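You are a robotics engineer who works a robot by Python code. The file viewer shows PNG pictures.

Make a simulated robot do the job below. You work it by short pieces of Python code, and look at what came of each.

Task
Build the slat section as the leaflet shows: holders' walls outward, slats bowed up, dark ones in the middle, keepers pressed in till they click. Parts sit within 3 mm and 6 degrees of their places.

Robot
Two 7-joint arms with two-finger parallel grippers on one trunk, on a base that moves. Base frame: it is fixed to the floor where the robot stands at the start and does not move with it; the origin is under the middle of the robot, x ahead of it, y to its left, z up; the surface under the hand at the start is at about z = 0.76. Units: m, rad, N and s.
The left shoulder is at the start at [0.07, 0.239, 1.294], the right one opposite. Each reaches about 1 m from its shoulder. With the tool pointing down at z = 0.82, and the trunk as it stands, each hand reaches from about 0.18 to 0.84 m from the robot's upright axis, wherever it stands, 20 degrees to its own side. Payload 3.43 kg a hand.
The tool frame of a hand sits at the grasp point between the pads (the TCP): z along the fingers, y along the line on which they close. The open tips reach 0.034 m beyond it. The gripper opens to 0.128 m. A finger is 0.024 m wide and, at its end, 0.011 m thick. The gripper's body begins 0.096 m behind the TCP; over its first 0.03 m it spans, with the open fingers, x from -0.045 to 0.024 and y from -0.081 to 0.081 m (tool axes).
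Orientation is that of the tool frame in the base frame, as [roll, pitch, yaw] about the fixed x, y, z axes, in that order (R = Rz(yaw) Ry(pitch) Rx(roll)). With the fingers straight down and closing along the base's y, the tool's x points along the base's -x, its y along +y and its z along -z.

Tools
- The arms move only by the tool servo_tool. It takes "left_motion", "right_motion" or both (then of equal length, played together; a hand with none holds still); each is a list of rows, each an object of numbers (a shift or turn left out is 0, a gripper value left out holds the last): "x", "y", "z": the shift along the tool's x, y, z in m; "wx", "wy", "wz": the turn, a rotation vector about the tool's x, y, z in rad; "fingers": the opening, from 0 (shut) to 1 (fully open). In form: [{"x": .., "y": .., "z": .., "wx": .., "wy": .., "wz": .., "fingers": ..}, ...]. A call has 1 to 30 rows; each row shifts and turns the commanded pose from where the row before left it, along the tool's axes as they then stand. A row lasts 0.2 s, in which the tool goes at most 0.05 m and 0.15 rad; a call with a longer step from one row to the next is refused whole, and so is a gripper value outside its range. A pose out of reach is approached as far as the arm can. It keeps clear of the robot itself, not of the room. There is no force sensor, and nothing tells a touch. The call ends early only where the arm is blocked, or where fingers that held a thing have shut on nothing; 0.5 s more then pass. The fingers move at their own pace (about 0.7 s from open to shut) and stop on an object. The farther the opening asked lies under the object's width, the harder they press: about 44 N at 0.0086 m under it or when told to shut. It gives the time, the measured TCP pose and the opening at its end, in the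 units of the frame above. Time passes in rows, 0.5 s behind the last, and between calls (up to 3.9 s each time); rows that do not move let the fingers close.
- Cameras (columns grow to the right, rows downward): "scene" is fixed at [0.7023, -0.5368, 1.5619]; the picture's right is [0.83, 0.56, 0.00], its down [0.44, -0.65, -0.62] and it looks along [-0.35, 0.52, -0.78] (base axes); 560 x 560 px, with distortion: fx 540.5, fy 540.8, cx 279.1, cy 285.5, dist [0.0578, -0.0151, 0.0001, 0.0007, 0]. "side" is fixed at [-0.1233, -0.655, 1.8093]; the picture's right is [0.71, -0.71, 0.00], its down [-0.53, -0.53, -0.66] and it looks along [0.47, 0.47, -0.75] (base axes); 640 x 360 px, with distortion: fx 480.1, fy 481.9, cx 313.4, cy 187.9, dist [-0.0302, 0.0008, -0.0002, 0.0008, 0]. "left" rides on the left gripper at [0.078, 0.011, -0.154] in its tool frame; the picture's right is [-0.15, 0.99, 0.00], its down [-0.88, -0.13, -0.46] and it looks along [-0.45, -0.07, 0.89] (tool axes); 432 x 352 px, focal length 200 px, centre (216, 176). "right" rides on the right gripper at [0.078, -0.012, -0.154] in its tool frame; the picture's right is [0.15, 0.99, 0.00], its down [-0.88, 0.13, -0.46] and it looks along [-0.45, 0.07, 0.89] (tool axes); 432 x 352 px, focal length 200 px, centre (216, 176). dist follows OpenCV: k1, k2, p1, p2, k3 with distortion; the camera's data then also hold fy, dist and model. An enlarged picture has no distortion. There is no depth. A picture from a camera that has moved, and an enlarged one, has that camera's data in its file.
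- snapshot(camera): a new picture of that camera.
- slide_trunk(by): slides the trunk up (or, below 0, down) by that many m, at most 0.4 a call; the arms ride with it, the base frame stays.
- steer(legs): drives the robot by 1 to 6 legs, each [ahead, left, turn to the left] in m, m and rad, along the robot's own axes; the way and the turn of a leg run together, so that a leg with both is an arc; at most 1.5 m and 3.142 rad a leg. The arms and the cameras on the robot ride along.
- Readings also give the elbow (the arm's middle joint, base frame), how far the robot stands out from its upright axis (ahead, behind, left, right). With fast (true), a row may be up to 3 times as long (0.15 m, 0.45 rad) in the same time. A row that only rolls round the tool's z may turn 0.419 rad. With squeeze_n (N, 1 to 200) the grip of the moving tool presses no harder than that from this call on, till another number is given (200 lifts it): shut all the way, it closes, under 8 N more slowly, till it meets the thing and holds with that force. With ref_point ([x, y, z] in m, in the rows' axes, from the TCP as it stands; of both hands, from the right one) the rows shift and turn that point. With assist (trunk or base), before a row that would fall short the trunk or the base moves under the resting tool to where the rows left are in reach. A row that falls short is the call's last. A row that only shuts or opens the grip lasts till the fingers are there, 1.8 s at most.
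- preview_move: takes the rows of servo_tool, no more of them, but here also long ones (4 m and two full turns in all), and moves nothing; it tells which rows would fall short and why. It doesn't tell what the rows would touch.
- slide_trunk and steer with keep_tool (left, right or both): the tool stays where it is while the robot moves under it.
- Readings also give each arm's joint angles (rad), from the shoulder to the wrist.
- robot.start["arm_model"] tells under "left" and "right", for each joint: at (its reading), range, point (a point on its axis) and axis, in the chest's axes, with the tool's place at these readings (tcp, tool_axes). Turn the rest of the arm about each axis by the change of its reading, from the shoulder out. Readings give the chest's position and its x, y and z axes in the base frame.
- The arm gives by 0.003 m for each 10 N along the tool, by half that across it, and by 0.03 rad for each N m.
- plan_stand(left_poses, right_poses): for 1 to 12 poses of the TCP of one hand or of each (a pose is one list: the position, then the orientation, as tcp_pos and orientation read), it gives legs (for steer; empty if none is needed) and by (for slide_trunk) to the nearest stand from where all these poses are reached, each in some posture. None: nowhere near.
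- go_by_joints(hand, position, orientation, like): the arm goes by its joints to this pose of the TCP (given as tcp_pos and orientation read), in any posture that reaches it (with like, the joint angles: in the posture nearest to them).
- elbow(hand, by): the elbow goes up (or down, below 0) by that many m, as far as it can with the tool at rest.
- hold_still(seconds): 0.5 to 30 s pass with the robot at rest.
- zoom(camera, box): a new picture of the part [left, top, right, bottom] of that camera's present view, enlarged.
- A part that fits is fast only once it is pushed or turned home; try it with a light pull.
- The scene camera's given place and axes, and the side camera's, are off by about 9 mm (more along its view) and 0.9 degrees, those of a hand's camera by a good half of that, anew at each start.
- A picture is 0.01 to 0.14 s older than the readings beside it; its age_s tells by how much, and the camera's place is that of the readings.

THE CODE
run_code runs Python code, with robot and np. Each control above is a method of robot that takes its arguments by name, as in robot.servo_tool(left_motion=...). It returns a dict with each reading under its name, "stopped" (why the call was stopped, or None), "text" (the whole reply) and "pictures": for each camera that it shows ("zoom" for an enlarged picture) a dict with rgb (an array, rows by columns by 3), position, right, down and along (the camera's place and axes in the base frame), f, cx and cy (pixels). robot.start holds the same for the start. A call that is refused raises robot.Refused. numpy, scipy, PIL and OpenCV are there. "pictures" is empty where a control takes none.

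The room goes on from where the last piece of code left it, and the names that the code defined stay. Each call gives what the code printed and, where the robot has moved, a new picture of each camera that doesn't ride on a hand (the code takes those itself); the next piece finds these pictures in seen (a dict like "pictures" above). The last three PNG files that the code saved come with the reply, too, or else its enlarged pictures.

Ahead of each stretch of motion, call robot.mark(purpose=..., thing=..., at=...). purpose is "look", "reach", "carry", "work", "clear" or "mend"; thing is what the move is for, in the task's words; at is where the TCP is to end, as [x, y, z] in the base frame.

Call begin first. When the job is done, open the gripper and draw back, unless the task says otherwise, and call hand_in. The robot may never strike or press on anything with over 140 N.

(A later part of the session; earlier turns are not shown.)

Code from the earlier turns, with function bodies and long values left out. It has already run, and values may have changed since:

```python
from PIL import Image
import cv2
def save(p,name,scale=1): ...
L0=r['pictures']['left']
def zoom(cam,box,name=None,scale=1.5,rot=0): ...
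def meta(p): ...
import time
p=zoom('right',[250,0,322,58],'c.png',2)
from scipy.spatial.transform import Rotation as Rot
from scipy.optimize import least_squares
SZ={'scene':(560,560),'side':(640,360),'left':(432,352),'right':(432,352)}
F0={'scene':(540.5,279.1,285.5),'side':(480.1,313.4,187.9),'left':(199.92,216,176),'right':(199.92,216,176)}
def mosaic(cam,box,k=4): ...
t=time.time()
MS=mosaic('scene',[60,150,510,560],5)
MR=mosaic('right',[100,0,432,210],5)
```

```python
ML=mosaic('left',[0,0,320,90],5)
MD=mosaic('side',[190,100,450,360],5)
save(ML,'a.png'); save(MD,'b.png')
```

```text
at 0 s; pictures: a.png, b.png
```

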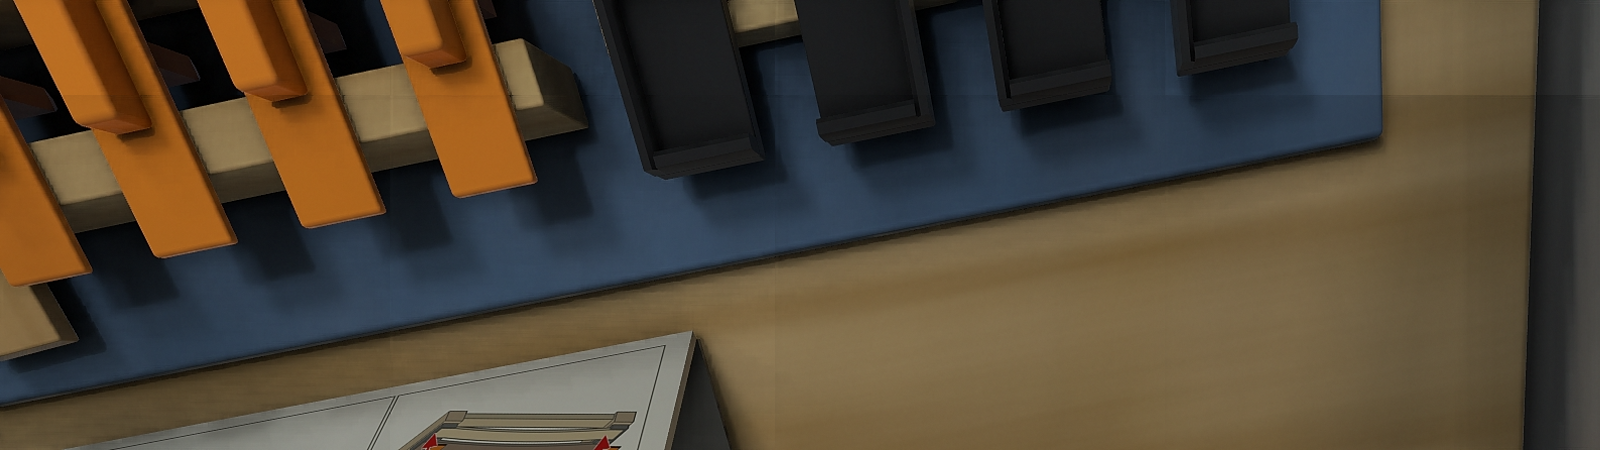

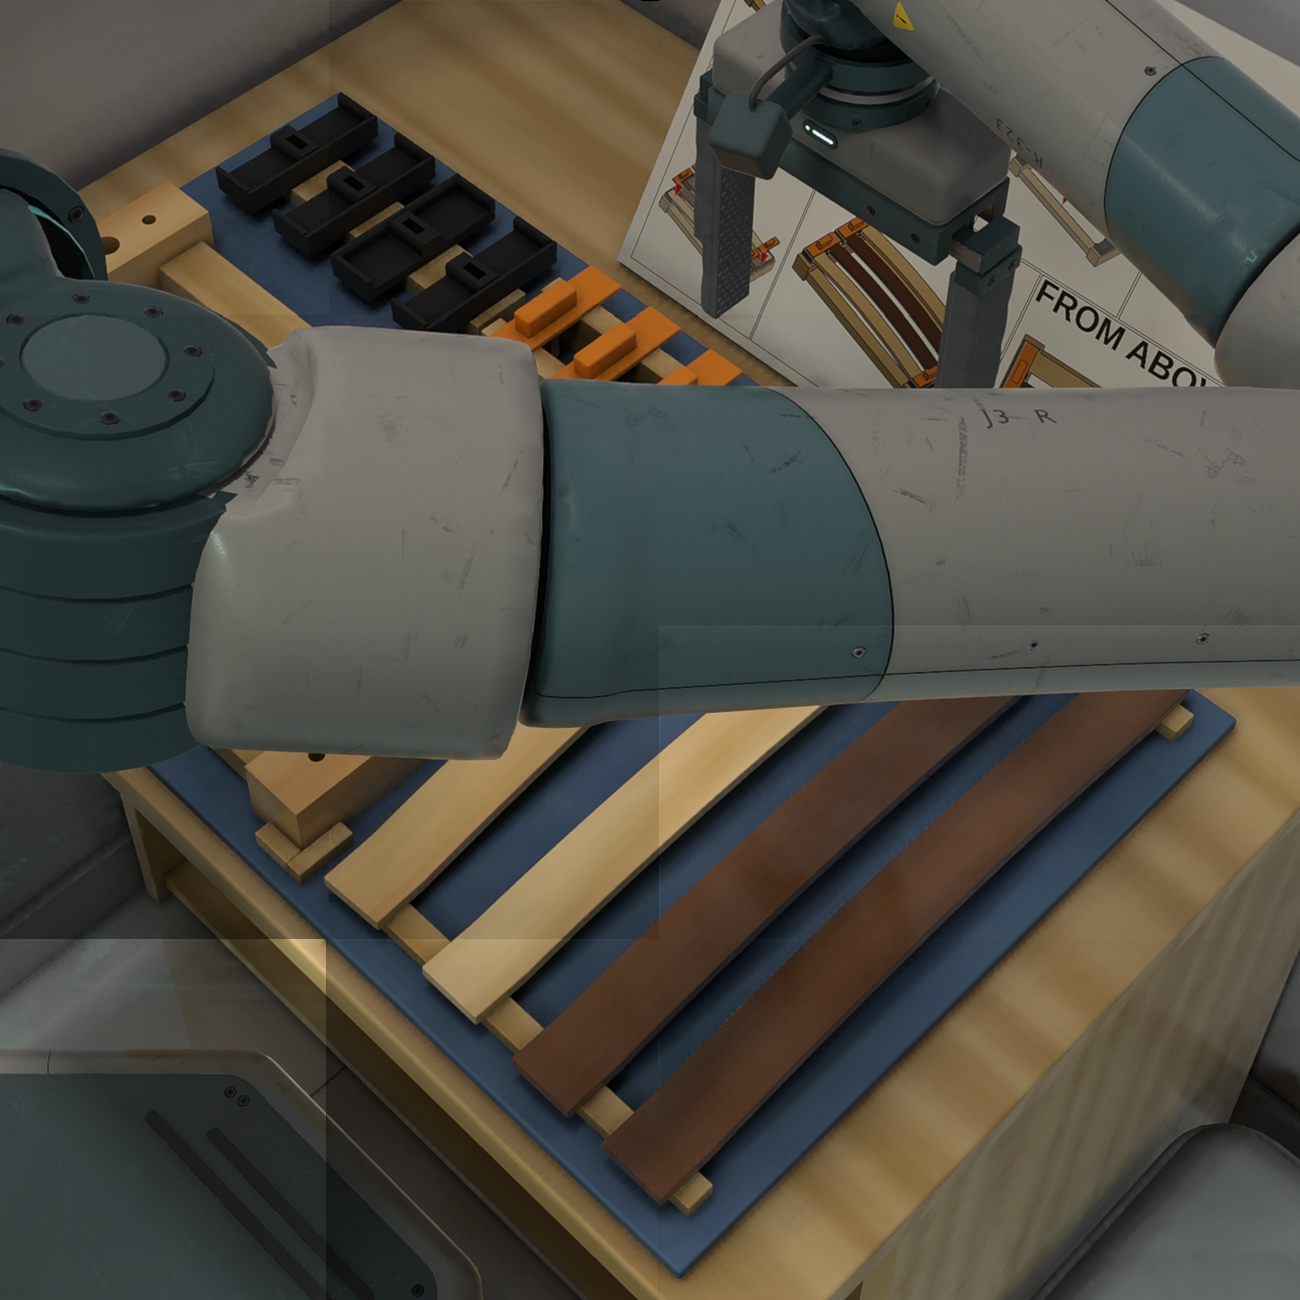

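```python
def crop(p,box,name,s=1,gamma=1,grid=0):
    x0,y0,x1,y1=box
    im=p['rgb'][y0:y1,x0:x1]
    if gamma!=1: im=(255*(im/255.)**gamma).astype(np.uint8)
    im=cv2.resize(im,None,fx=s,fy=s,interpolation=cv2.INTER_CUBIC)
    Image.fromarray(im).save(name)
print(MS['rgb'].shape)
crop(MS,[1200,0,2250,1150],'a.png',1,0.7)
crop(MS,[700,500,1800,2050],'b.png',1,0.8)
crop(MS,[0,500,1100,1500],'c.png',1,0.8)
```

```text
(2050, 2250, 3)
at 0 s; pictures: a.png, b.png, c.png
```

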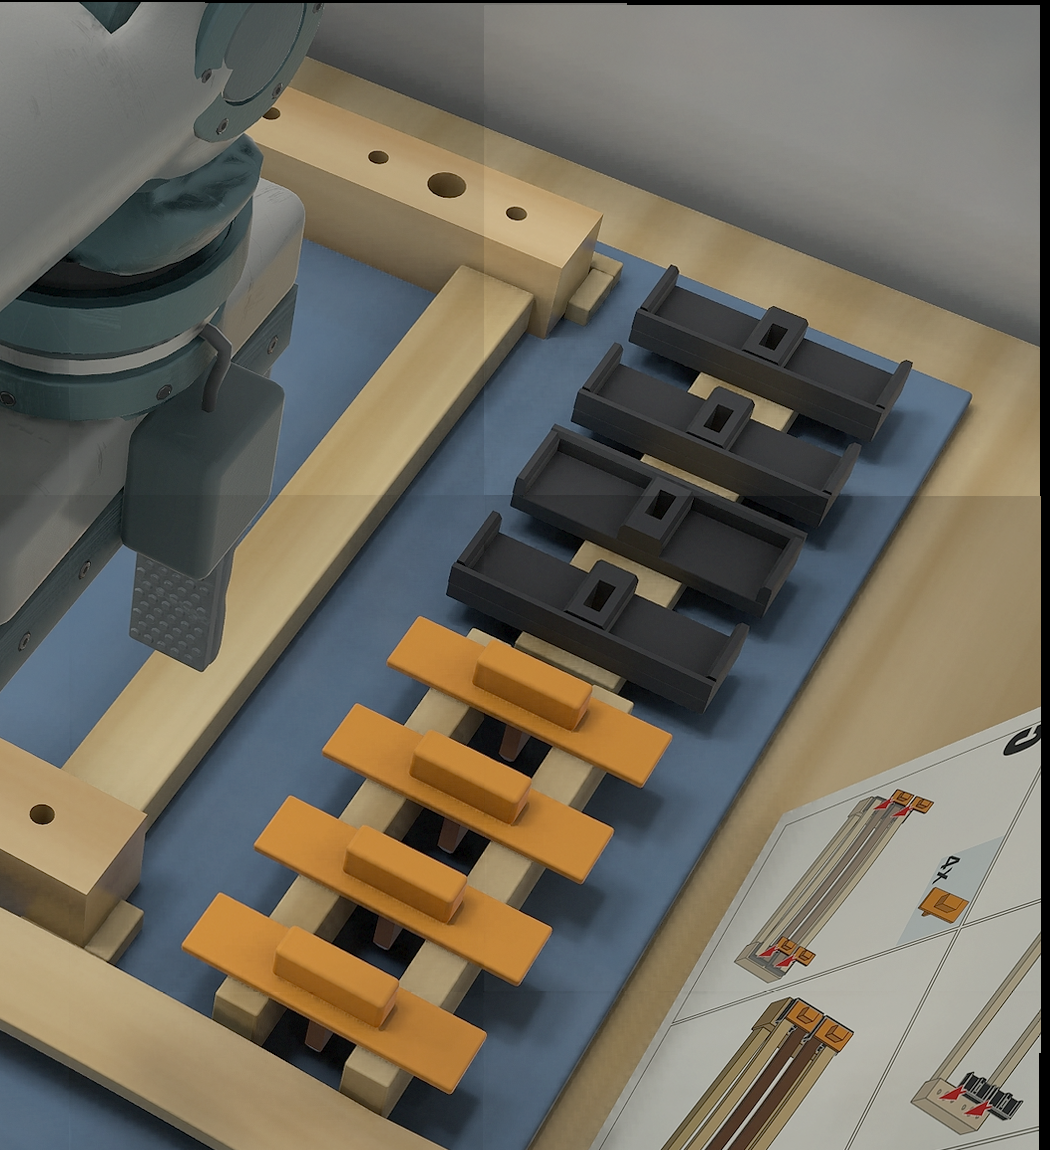

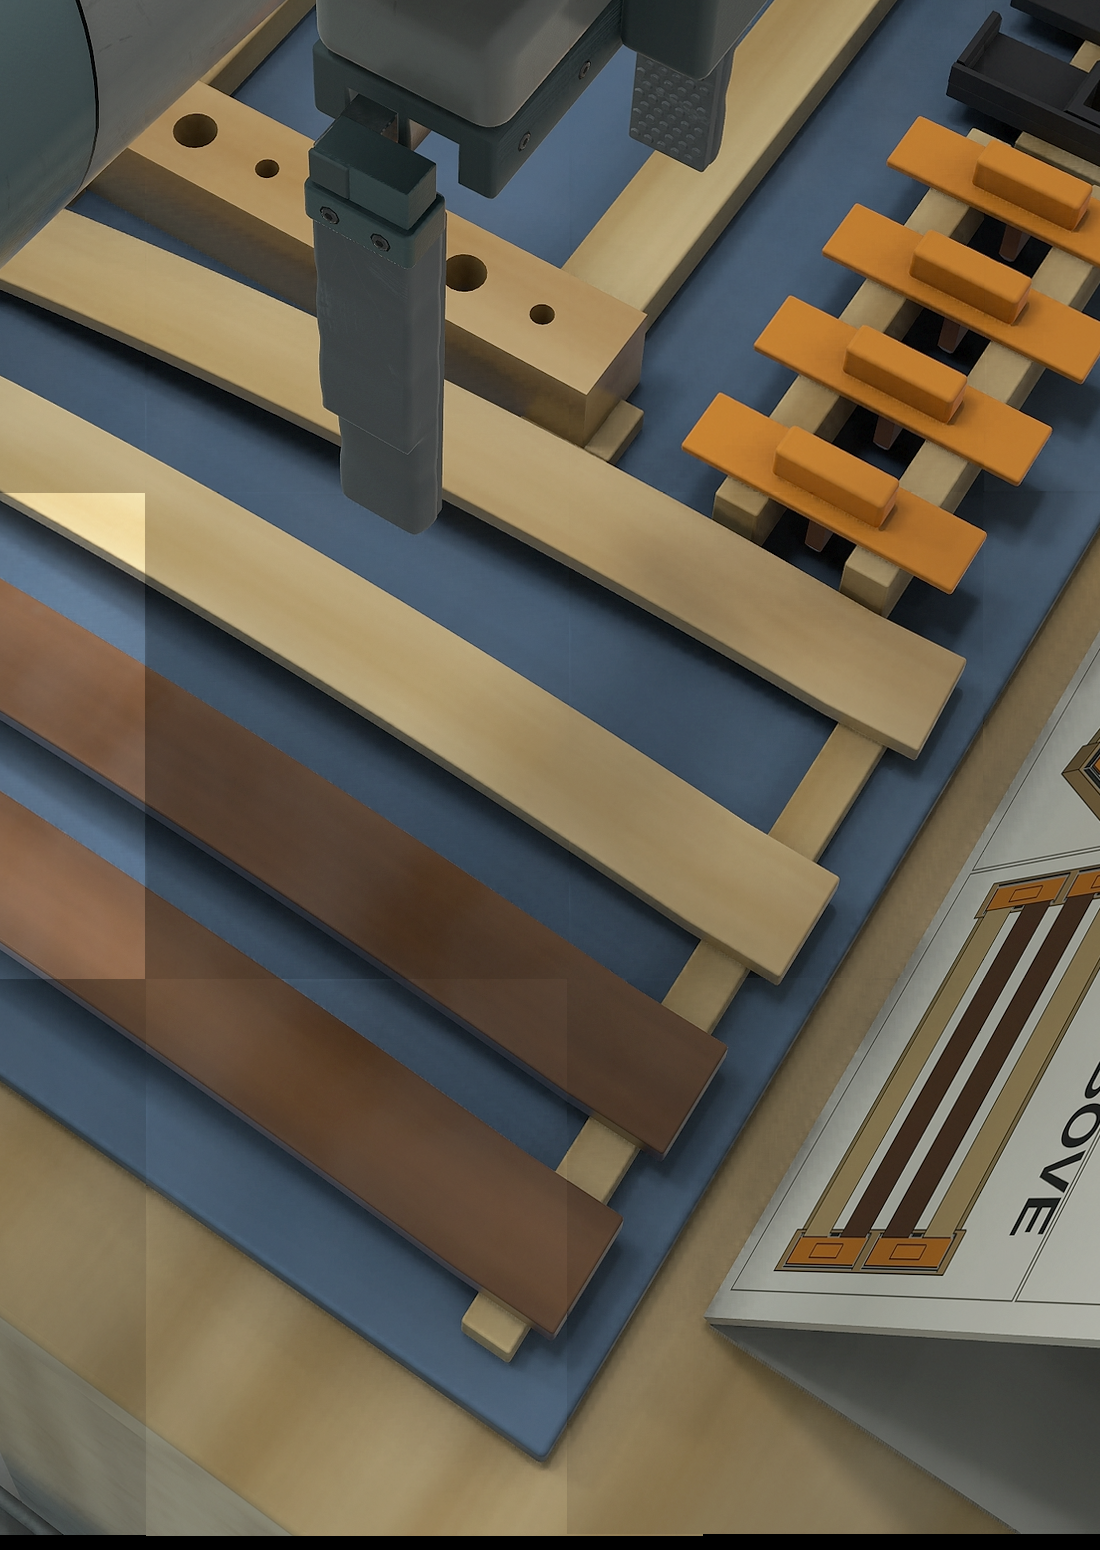

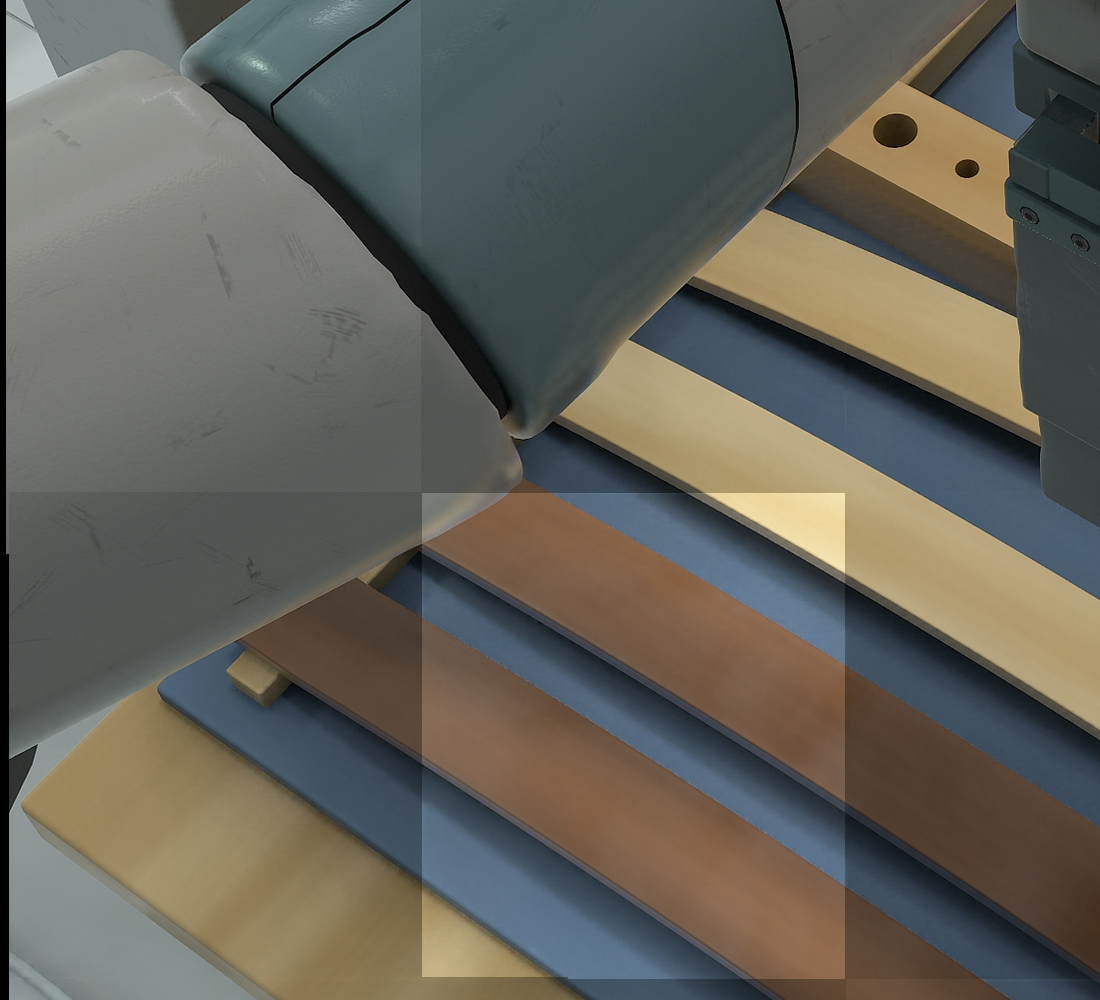

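```python
OBS=[]  # (pic,name,u,v,sigma px)
def add(p,d,off=(0,0),s=1,sig=1.2):
    for k,(u,v) in d.items(): OBS.append((p,k,u/s+off[0],v/s+off[1],sig))
add(MS,dict(K1mm=(181,944),K1mp=(219,892),K1pp=(487,1034),K1pm=(452,1091),K2mm=(254,845),K2mp=(290,795),K2pp=(552,928),K2pm=(519,982),
 K3mm=(322,751),K3mp=(357,703),K3pp=(614,829),K3pm=(583,880),K4mm=(387,661),K4mp=(420,616),K4pp=(672,735),K4pm=(643,784),
 B3=(270,113),B4=(378,157),B5=(446,184),B6=(516,213),Bpp=(603,215),Bpm=(560,269),Mpp=(971,395),H1s=(601,595),H2s=(660,504),H3s=(720,416),H4s=(774,336),Lf1=(783,814)),(1200,0))
add(MS,dict(A2=(195,130),A3=(267,168),A5=(465,272),A6=(542,314),App=(647,315),Apm=(586,394),Mpm=(543,1458),S1pm=(556,1332),S1pp=(623,1217),S2pm=(663,1152),S2pp=(728,1045),S3pm=(780,978),S3pp=(839,876),S4pm=(917,753),S4pp=(966,659),Lf2=(705,1318)),(700,500))
add(MS,dict(Mmm=(157,690)),(0,500),sig=2)
add(MR,dict(K1mm=(833,641),K1mp=(904,652),K1pp=(832,891),K1pm=(771,882),K2mm=(963,661),K2mp=(1032,671),K3mm=(1090,681),K3mp=(1159,690),K4mm=(1214,700),K4mp=(1282,710),K4pp=(1174,936),
 A3=(1071,15),A4=(1007,232),A5=(972,350),A6=(940,459),Apm=(857,543),App=(970,561),Mpp=(1634,1012),S2pm=(289,826),S2pp=(380,836),S3pm=(443,850),S3pp=(531,862),S4pm=(650,879),S4pp=(736,886),H1s=(1333,843),H2s=(1459,861),H3s=(1584,879),Lf2=(243,858)))
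add(ML,dict(K4pm=(453,197),K4pp=(536,181),K3pm=(303,228),K3pp=(384,211),K2pm=(156,258),K2pp=(236,242),K1pm=(12,287),K1pp=(91,271),Mpp=(1381,137),Lf1=(693,331)))
add(MD,dict(K4pp=(590,266),K4pm=(620,286),K3pp=(650,307),K3pm=(681,329),K2pp=(710,349),K2pm=(742,372),A1=(316,756),Amm=(298,813),Amp=(245,768),B6=(149,219),Bpp=(170,182),Bpm=(209,211),Mpm=(1236,721),Mmm=(680,1273),H1s=(473,271),H2s=(413,226),H3s=(353,183),H4s=(296,142),Lf1=(618,262),
 S4mp=(324,880),S4mm=(379,923),S3mp=(422,968),S3mm=(477,1017),S2mp=(513,1059),S2mm=(568,1110),S1mp=(603,1145),S1mm=(663,1198)))
CAMS=['scene','side','left','right']
COR={c:np.zeros(6) for c in CAMS}
def campose(p,cor=None):
    c=(COR if cor is None else cor)[p['cam']]
    R=np.array([p['right'],p['down'],p['along']]).T
    if '_R' not in p:
        U,_,Vt=np.linalg.svd(R); p['_R']=U@Vt
    R=p['_R']
    return np.array(p['position'])+R@c[:3], R@Rot.from_rotvec(c[3:]).as_matrix()
def proj(p,X,cor=None):
    o,R=campose(p,cor); q=(np.asarray(X)-o)@R
    return np.stack([p['f']*q[...,0]/q[...,2]+p['cx'],p['f']*q[...,1]/q[...,2]+p['cy']],-1)
def back(p,uv,z):
    o,R=campose(p); d=R@np.array([(uv[0]-p['cx'])/p['f'],(uv[1]-p['cy'])/p['f'],1])
    return o+d*(z-o[2])/d[2]
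PT={}
def group(n):
    if n[0] in 'AB': return 'rail'
    if n[0]=='K' and len(n)==4: return 'keep'
    if n[0]=='M': return 'mat'
    if n[0]=='S' and len(n)==4: return 'slat'
    if n[0]=='H' and n[2]=='s': return 'hs'
    if n[:2]=='Lf': return 'lf'
def BA(extra=None,verbose=True):
    names=sorted({o[1] for o in OBS}); ix={n:i for i,n in enumerate(names)}
    for o in OBS:
        if o[1] not in PT: PT[o[1]]=back(o[0],o[2:4],0.79)
    pics={}
    for o in OBS: pics.setdefault(id(o[0]),[]).append(o)
    pk=[(v[0][0],[ix[o[1]] for o in v],np.array([o[2:4] for o in v]),np.array([o[4] for o in v])) for v in pics.values()]
    gs={}
    for n in names:
        if group(n): gs.setdefault(group(n),[]).append(ix[n])
    sg={'scene':[.005,.005,.009,.009,.009,.009],'side':[.005,.005,.009,.009,.009,.009],'left':[.003,.003,.005,.005,.005,.005],'right':[.003,.003,.005,.005,.005,.005]}
    def un(x): return {c:x[6*i:6*i+6] for i,c in enumerate(CAMS)},x[24:].reshape(-1,3)
    def f(x):
        cor,P=un(x); r=[]
        for p,i,uv,s in pk: r.append(((proj(p,P[i],cor)-uv)/s[:,None]).ravel())
        for c in CAMS: r.append(cor[c]/sg[c])
        for g in gs.values(): r.append((P[g,2]-P[g,2].mean())/0.0002)
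        if extra: r.append(extra(cor,{n:P[ix[n]] for n in names}))
        return np.concatenate(r)
    x0=np.concatenate([COR[c] for c in CAMS]+[PT[n] for n in names])
    s=least_squares(f,x0,x_scale=0.001,loss='soft_l1',f_scale=2)
    cor,P=un(s.x)
    COR.update(cor); PT.update({n:P[ix[n]] for n in names})
    for c in CAMS: print(c,np.round(COR[c]*1000,1))
    for p,i,uv,sg_ in pk:
        e=np.linalg.norm(proj(p,P[i])-uv,axis=1); print(p['cam'],'rms',np.round(np.sqrt((e**2).mean()),2),'worst',names[i[e.argmax()]],round(e.max(),1))
    if verbose:
        for n in names: print(n,np.round(PT[n]*1000,1))
BA()
```

```text
scene [-3.7 -0.4 -3.6  9.4 -3.1  3.2]
side [-2.6 -0.7  1.6  7.4 -3.7 -2. ]
left [ 1.  -3.8  0.8  1.7 -0.3  9. ]
right [-2.1  5.   1.5 -0.9  0.4 -5.5]
scene rms 0.82 worst Mpp 1.8
right rms 0.88 worst S4pm 1.7
left rms 0.86 worst K1pp 1.3
side rms 0.74 worst Lf1 2.1
A1 [249.4 -60.2 811.8]
A2 [282.1 -59.1 811.8]
A3 [314.4 -58.5 811.8]
A4 [366.5 -58.4 811.8]
A5 [398.8 -58.5 811.8]
A6 [431.1 -58.7 811.8]
Amm [221.5 -79.8 811.8]
Amp [219.8 -40.8 811.8]
Apm [461.2 -78.7 811.8]
App [461.2 -38.4 811.8]
B3 [313.5 312.9 811.8]
B4 [365.7 313.  811.8]
B5 [397.5 313.5 811.8]
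B6 [430.2 313.2 811.9]
Bpm [460.1 292.4 811.9]
Bpp [460.6 331.9 811.8]
H1s [546.5 148.  802.8]
H2s [546.1 202.8 802.8]
H3s [546.2 258.9 802.8]
H4s [545.8 314.  802.8]
K1mm [496.5 -75.8 806.9]
K1mp [496.5 -49.6 806.8]
K1pm [596.9 -75.6 806.9]
K1pp [596.9 -49.3 806.7]
K2mm [496.6 -26.5 806.8]
K2mp [ 4.964e+02 -4.000e-01  8.068e+02]
K2pm [596.7 -26.2 806.9]
K2pp [5.966e+02 1.000e-01 8.068e+02]
K3mm [496.6  22.5 806.8]
K3mp [496.3  49.1 806.8]
K3pm [596.5  23.1 806.9]
K3pp [596.3  49.3 806.8]
K4mm [496.6  71.6 806.9]
K4mp [496.4  98.2 806.8]
K4pm [596.2  72.4 806.9]
K4pp [596.1  98.8 806.8]
Lf1 [639.  119.9 767.2]
Lf2 [ 640.3 -302.2  767.2]
Mmm [ 201.8 -360.9  770.2]
Mpm [ 622.4 -359.7  770.2]
Mpp [620.  363.8 770.2]
S1mm [ 215.  -337.2  789.3]
S1mp [ 213.7 -300.5  789.3]
S1pm [ 610.1 -334.8  789.3]
S1pp [ 609.3 -298.   789.3]
S2mm [ 214.3 -277.2  789.3]
S2mp [ 213.8 -241.   789.3]
S2pm [ 609.5 -276.1  789.4]
S2pp [ 609.2 -238.4  789.3]
S3mm [ 216.5 -213.3  789.3]
S3mp [ 215.4 -175.8  789.3]
S3pm [ 611.8 -211.8  789.3]
S3pp [ 611.2 -173.7  789.3]
S4mm [ 216.9 -142.9  789.3]
S4mp [ 213.6 -105.7  789.3]
S4pm [ 611.8 -122.8  789.3]
S4pp [609.6 -84.7 789.3]
at 0 s; pictures: none, as the robot has not moved
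```

```python
np.set_printoptions(suppress=True,linewidth=160)
def zoomat(cam,X,k=6,name=None,s=2,gamma=1,p0=None):
    W,H=SZ[cam]; f,cx,cy=F0[cam]
    if p0 is None:
        p0=robot.snapshot(camera=cam)['pictures'][cam]
    p0['cam']=cam
    u,v=proj(p0,X); w,h=int(round(W/k)),int(round(H/k))
    x0=int(np.clip(round(u-w/2),0,W-w)); y0=int(np.clip(round(v-h/2),0,H-h))
    p=robot.zoom(camera=cam,box=[x0,y0,x0+w,y0+h])['pictures']['zoom']; p['cam']=cam
    if name: crop(p,[0,0,W,H],name,s,gamma)
    return p
Z1=zoomat('scene',[0.546,0.18,0.79],6.5,'a.png',2,0.55)
Z2=zoomat('side',[0.546,0.18,0.79],8,'b.png',2,0.55)
Z3=zoomat('right',[0.546,0.18,0.79],5.5,'c.png',2.5,0.55)
```

```text
at 0 s; pictures: a.png, b.png, c.png
```

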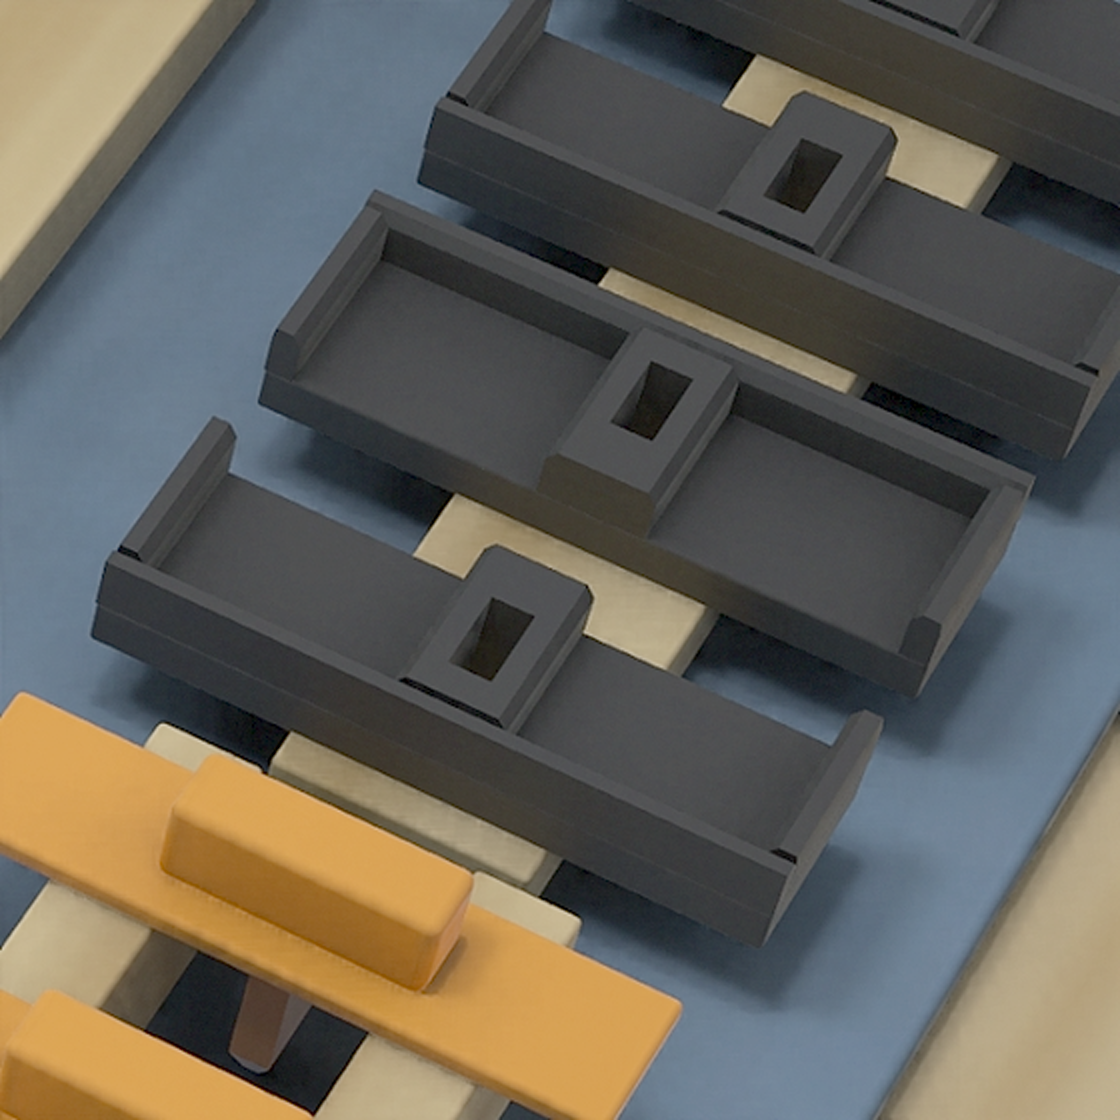

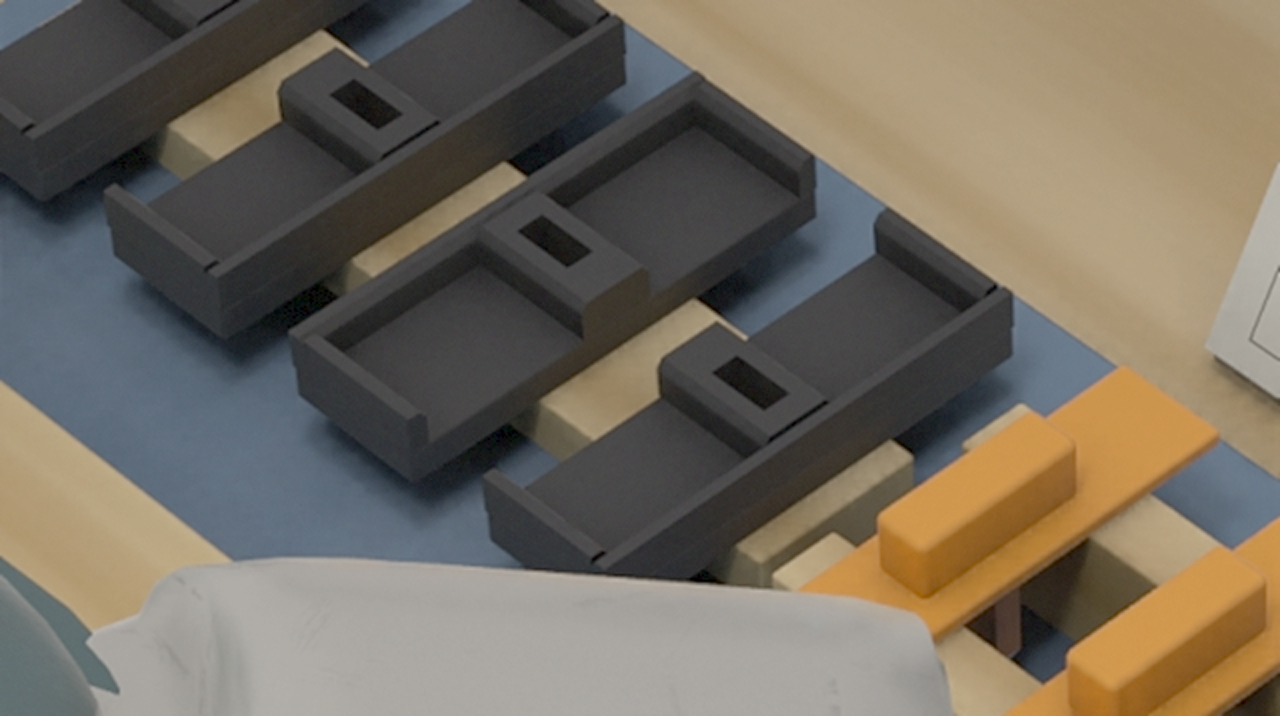

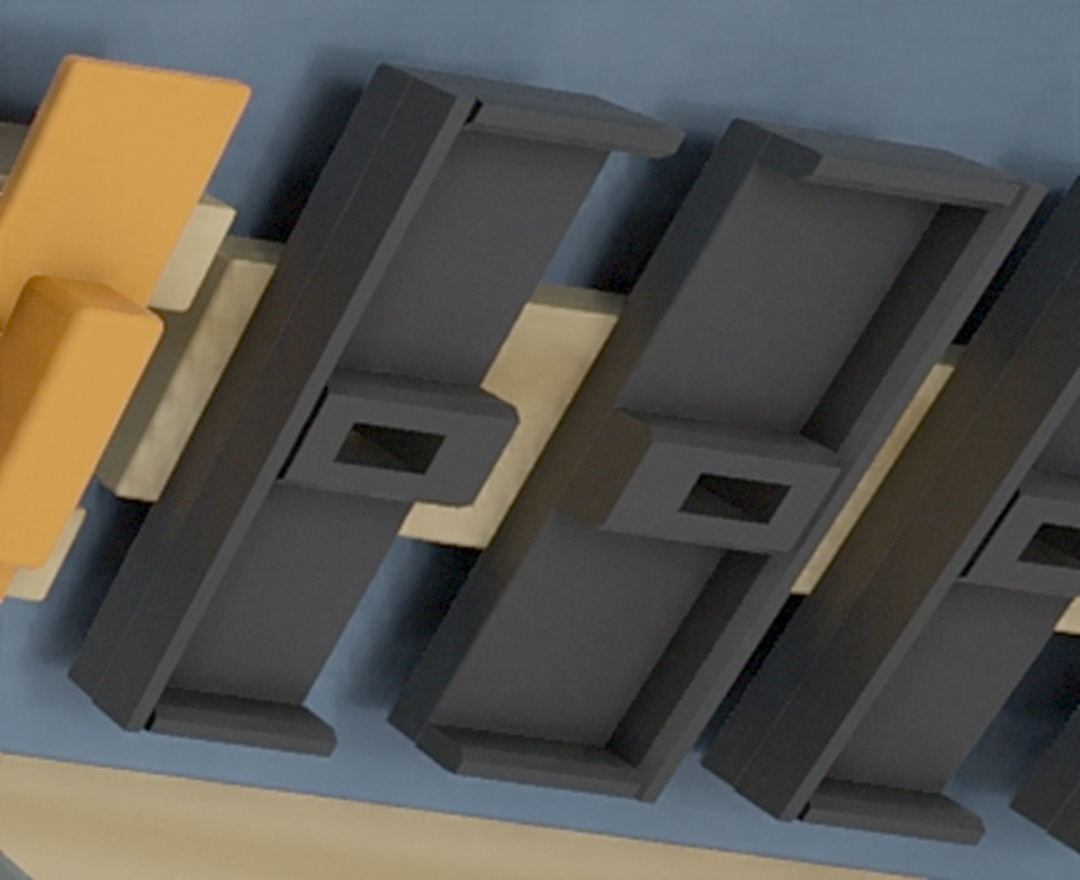

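```python
def ray(p,uv):
    o,R=campose(p); d=R@np.array([(uv[0]-p['cx'])/p['f'],(uv[1]-p['cy'])/p['f'],1]); return o,d/np.linalg.norm(d)
def tri(*a):
    A=np.zeros((3,3));b=np.zeros(3);rs=[]
    for p,uv in a:
        o,d=ray(p,uv); M=np.eye(3)-np.outer(d,d); A+=M;b+=M@o; rs.append((o,M))
    X=np.linalg.solve(A,b); return X,max(np.linalg.norm(M@(X-o)) for o,M in rs)
def T3(n,a=None,b=None,c=None):
    l=[(p,np.array(u)/s) for p,u,s in((Z1,a,2),(Z2,b,2),(Z3,c,2.5)) if u]
    X,e=tri(*l); print(n,np.round(X*1000,1),round(e*1000,2))
T3('H1 bot mm',(91,636),None,(380,64)); T3('H1 bot pm',(762,945),(1011,354),(68,676)); T3('H1 bot mp',None,(490,538),(598,93))
T3('H1 wall mm',(107,556),(606,571),(459,97)); T3('H1 wall pm',(787,875),(1013,292),(130,730))
T3('slot mm',(448,660),(764,410),(353,422));T3('slot mp',(491,597),(713,372),(445,434));T3('slot pp',(534,617),(738,356),(427,473));T3('slot pm',(491,682),(789,394),(335,461))
T3('side mp',(214,416),(484,476),(684,133));T3('side pp',(883,718),(890,208),(331,756))
T3('H2 bot mm',(258,402),(411,482),(735,118));T3('H2 bot pm',(917,698),(816,214),(388,719))
T3('H2 floor mm',(295,381),(428,443));T3('floor pm',(900,654),(798,196));T3('floor mp',(381,259),None,(939,203));T3('floor pp',None,(693,122),(607,747))
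T3('block m',(537,490),(583,337));T3('block p',(649,540),(650,295));T3('wall mp',(374,190),(290,332),(1047,187));T3('wall pp',(1035,478),(696,72),(654,801))
T3('Kh mp',(208,754),(878,514));T3('Kh mm',(168,808),(920,546));T3('Kh pm',(432,936),(1077,443));T3('Kh pp',(474,874),(1035,411));T3('peg',(250,1068),(1008,652))
T3('rack',(291,731),None,None) if 0 else None
T3('rack mm',(273,765),(759,563),(228,256)); T3('rack pm',(531,886),(913,457),(117,497))
Z4=zoomat('scene',[0.546,0.06,0.79],6.5,'a.png',2,0.5)
Z5=zoomat('right',[0.546,0.06,0.79],6,'b.png',2.5,0.5)
Z6=zoomat('left',[0.546,0.06,0.79],6,'c.png',2.5,0.5)
```

```text
H1 bot mm [494.6 130.  787. ] 0.1
H1 bot pm [598.4 131.2 786.2] 0.4
H1 bot mp [493.9 163.5 787.3] 0.12
H1 wall mm [494.1 130.  803.4] 0.59
H1 wall pm [598.4 130.5 803.2] 0.3
slot mm [543.1 139.8 803.4] 0.31
slot mp [543.  154.1 803.5] 0.14
slot pp [549.5 154.5 803.1] 0.22
slot pm [549.7 140.3 802.9] 0.26
side mp [494.5 164.3 803. ] 0.1
side pp [598.2 164.4 802.9] 0.15
H2 bot mm [494.2 186.4 785.9] 0.39
H2 bot pm [598.5 186.5 786. ] 0.35
H2 floor mm [498.7 186.2 793.3] 0.05
floor pm [594.2 186.4 793.6] 0.44
floor mp [499.7 211.2 798.1] 0.23
floor pp [595.1 218.2 792.2] 0.21
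block m [537.8 185.8 794.3] 0.37
block p [555.3 186.3 793.5] 0.17
wall mp [494.  219.3 803. ] 0.21
wall pp [598.4 220.  802.4] 0.18
Kh mp [526.8  90.2 822. ] 0.53
Kh mm [526.5  78.7 822. ] 0.67
Kh pm [565.7  78.5 821.3] 0.39
Kh pp [565.9  90.2 821.9] 0.16
peg [547.1  78.3 779.4] 0.84
rack mm [526.7 124.6 784.6] 0.53
rack pm [566.9 125.1 784.7] 0.46
at 0 s; pictures: a.png, b.png, c.png
```

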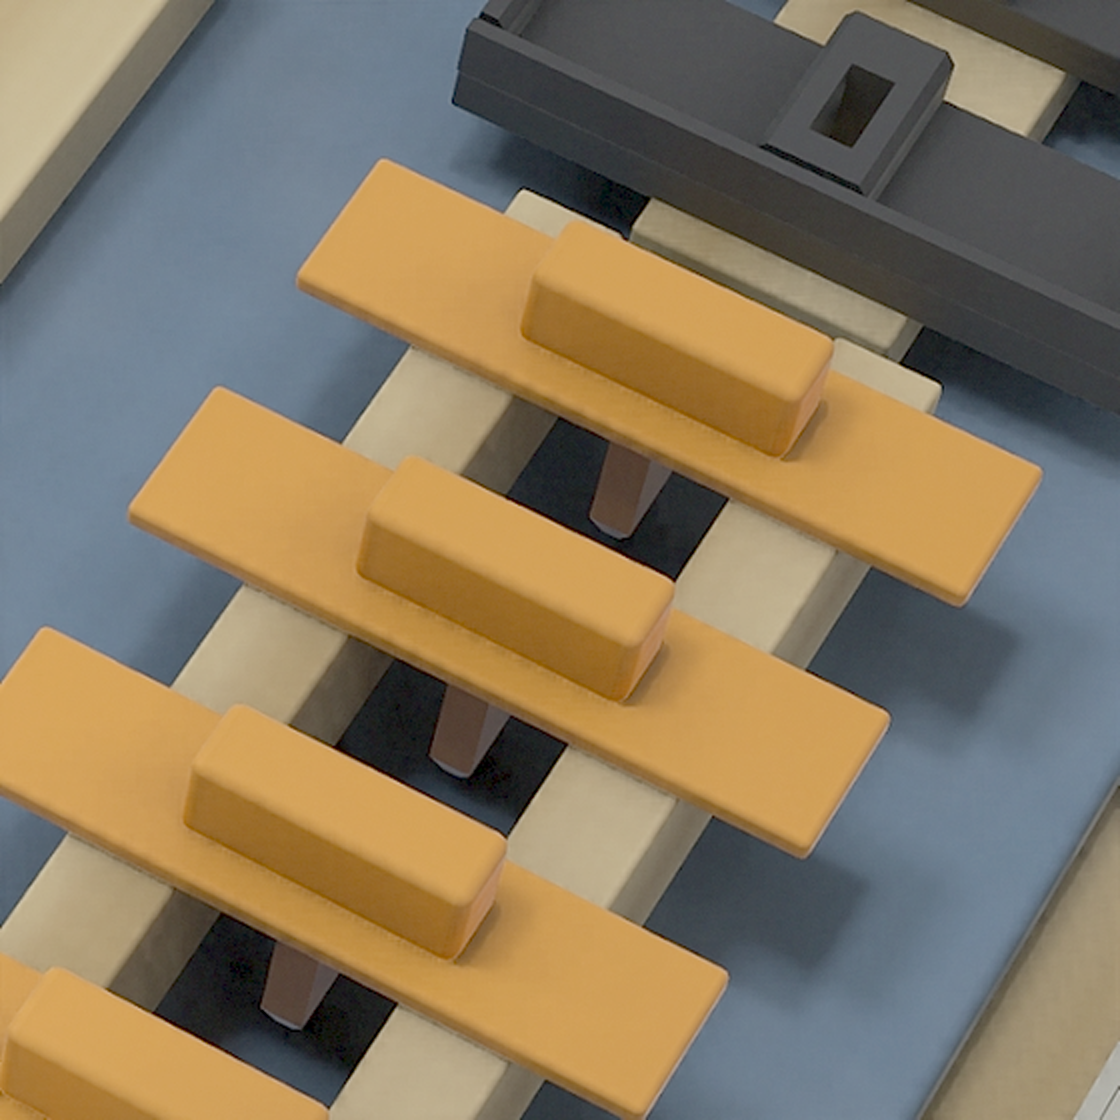

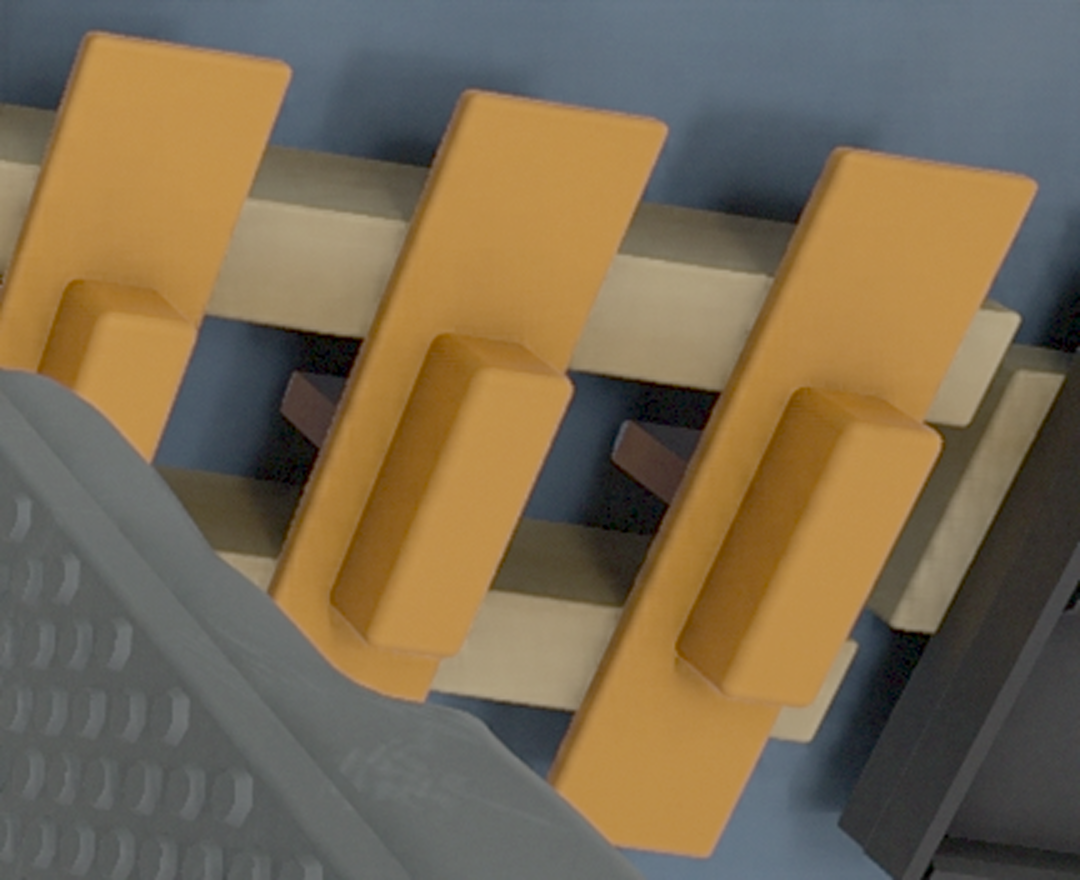

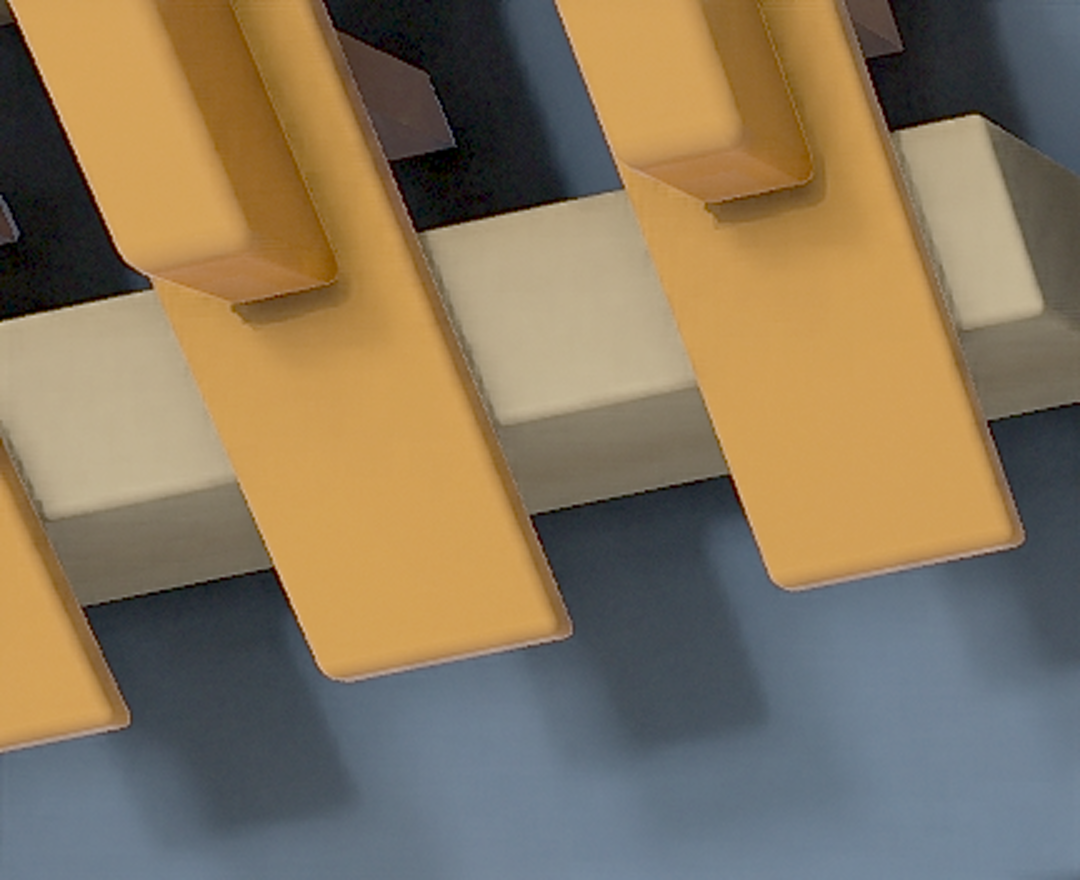

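```python
S0=robot.start['pictures']['side']; S0['cam']='side'
print('floor-wall left',back(MD,(0,1000),0),back(MD,(150,915),0))
print('table left',back(ML,(1525,400),0.765),back(MD,(130,160),0.765))
L0['cam']='left'
print('table corner',back(L0,(605/2,283/2),0.765))
print('front wall',back(S0,(445,312),0),back(S0,(490,352),0))
pi=np.pi
for pos,yaw in [((0.282,0.313,0.85),pi),((0.282,0.313,0.85),0),((0.398,0.313,0.85),pi),((0.398,0.313,0.85),0),((0.546,0.314,0.82),pi),((0.546,0.314,0.82),0),((0.282,-0.058,0.85),pi),((0.254,0.127,0.86),pi/2),((0.254,0.127,0.86),-pi/2),((0.41,-0.318,0.82),pi)]:
    for h in('right','left'):
        r=robot.plan_stand(**{h+'_poses':[list(pos)+[pi,0,yaw]]})
        print(h,pos,round(yaw,2),r['text'])
```

```text
floor-wall left [0.20750575 0.41967686 0.        ] [0.34636474 0.39620816 0.        ]
table left [0.70780298 0.41653322 0.765     ] [0.48245187 0.41294522 0.765     ]
table corner [0.82694036 0.41661417 0.765     ]
front wall [ 0.91891909 -0.36450087  0.        ] [ 0.90151715 -0.58540217  0.        ]
right (0.282, 0.313, 0.85) 3.14 legs: [[0.0, 0.075, 0.0]]
by: 0.0
left (0.282, 0.313, 0.85) 3.14 legs: []
by: 0.1
right (0.282, 0.313, 0.85) 0 legs: [[0.0, 0.075, 0.0]]
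by: 0.0
left (0.282, 0.313, 0.85) 0 legs: []
by: 0.1
right (0.398, 0.313, 0.85) 3.14 legs: [[0.0, 0.075, 0.0]]
by: 0.0
left (0.398, 0.313, 0.85) 3.14 legs: []
by: 0.0
right (0.398, 0.313, 0.85) 0 legs: [[0.0, 0.075, 0.0]]
by: 0.0
left (0.398, 0.313, 0.85) 0 legs: []
by: 0.0
right (0.546, 0.314, 0.82) 3.14 legs: [[0.0, 0.075, 0.0], [0.0, 0.0, 0.524]]
by: 0.0
left (0.546, 0.314, 0.82) 3.14 legs: []
by: 0.0
right (0.546, 0.314, 0.82) 0 legs: [[0.0, 0.075, 0.0], [0.0, 0.0, 0.524]]
by: 0.0
left (0.546, 0.314, 0.82) 0 legs: []
by: 0.0
right (0.282, -0.058, 0.85) 3.14 legs: []
by: 0.0
left (0.282, -0.058, 0.85) 3.14 legs: []
by: 0.0
right (0.254, 0.127, 0.86) 1.57 legs: []
by: 0.0
left (0.254, 0.127, 0.86) 1.57 legs: []
by: 0.1
right (0.254, 0.127, 0.86) -1.57 legs: []
by: 0.0
left (0.254, 0.127, 0.86) -1.57 legs: []
by: 0.1
right (0.41, -0.318, 0.82) 3.14 legs: []
by: 0.0
left (0.41, -0.318, 0.82) 3.14 legs: [[0.0, 0.0, -0.524]]
by: -0.2
at 0 s; pictures: scene, side
```

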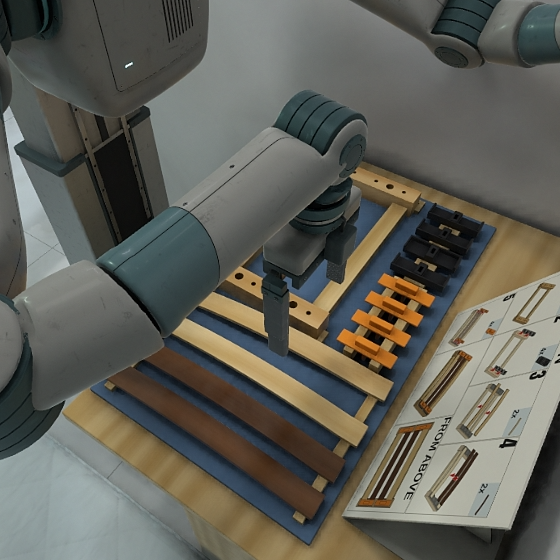

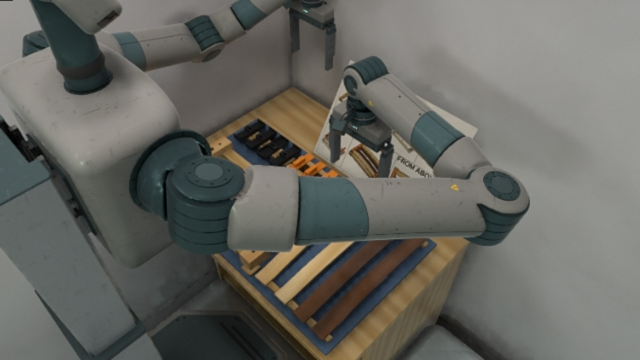

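```python
W1=zoom('side',[0,0,640,360]); W1['cam']='side'; crop(W1,[0,0,640,360],'a.png',2.5,0.6)
W2=zoom('side',[110,230,290,331]); W2['cam']='side'; crop(W2,[0,0,640,360],'b.png',2,0.55)
W3=zoom('scene',[0,0,300,300]); W3['cam']='scene'; crop(W3,[0,0,560,560],'c.png',2,0.6)
```

```text
at 0 s; pictures: a.png, b.png, c.png
```

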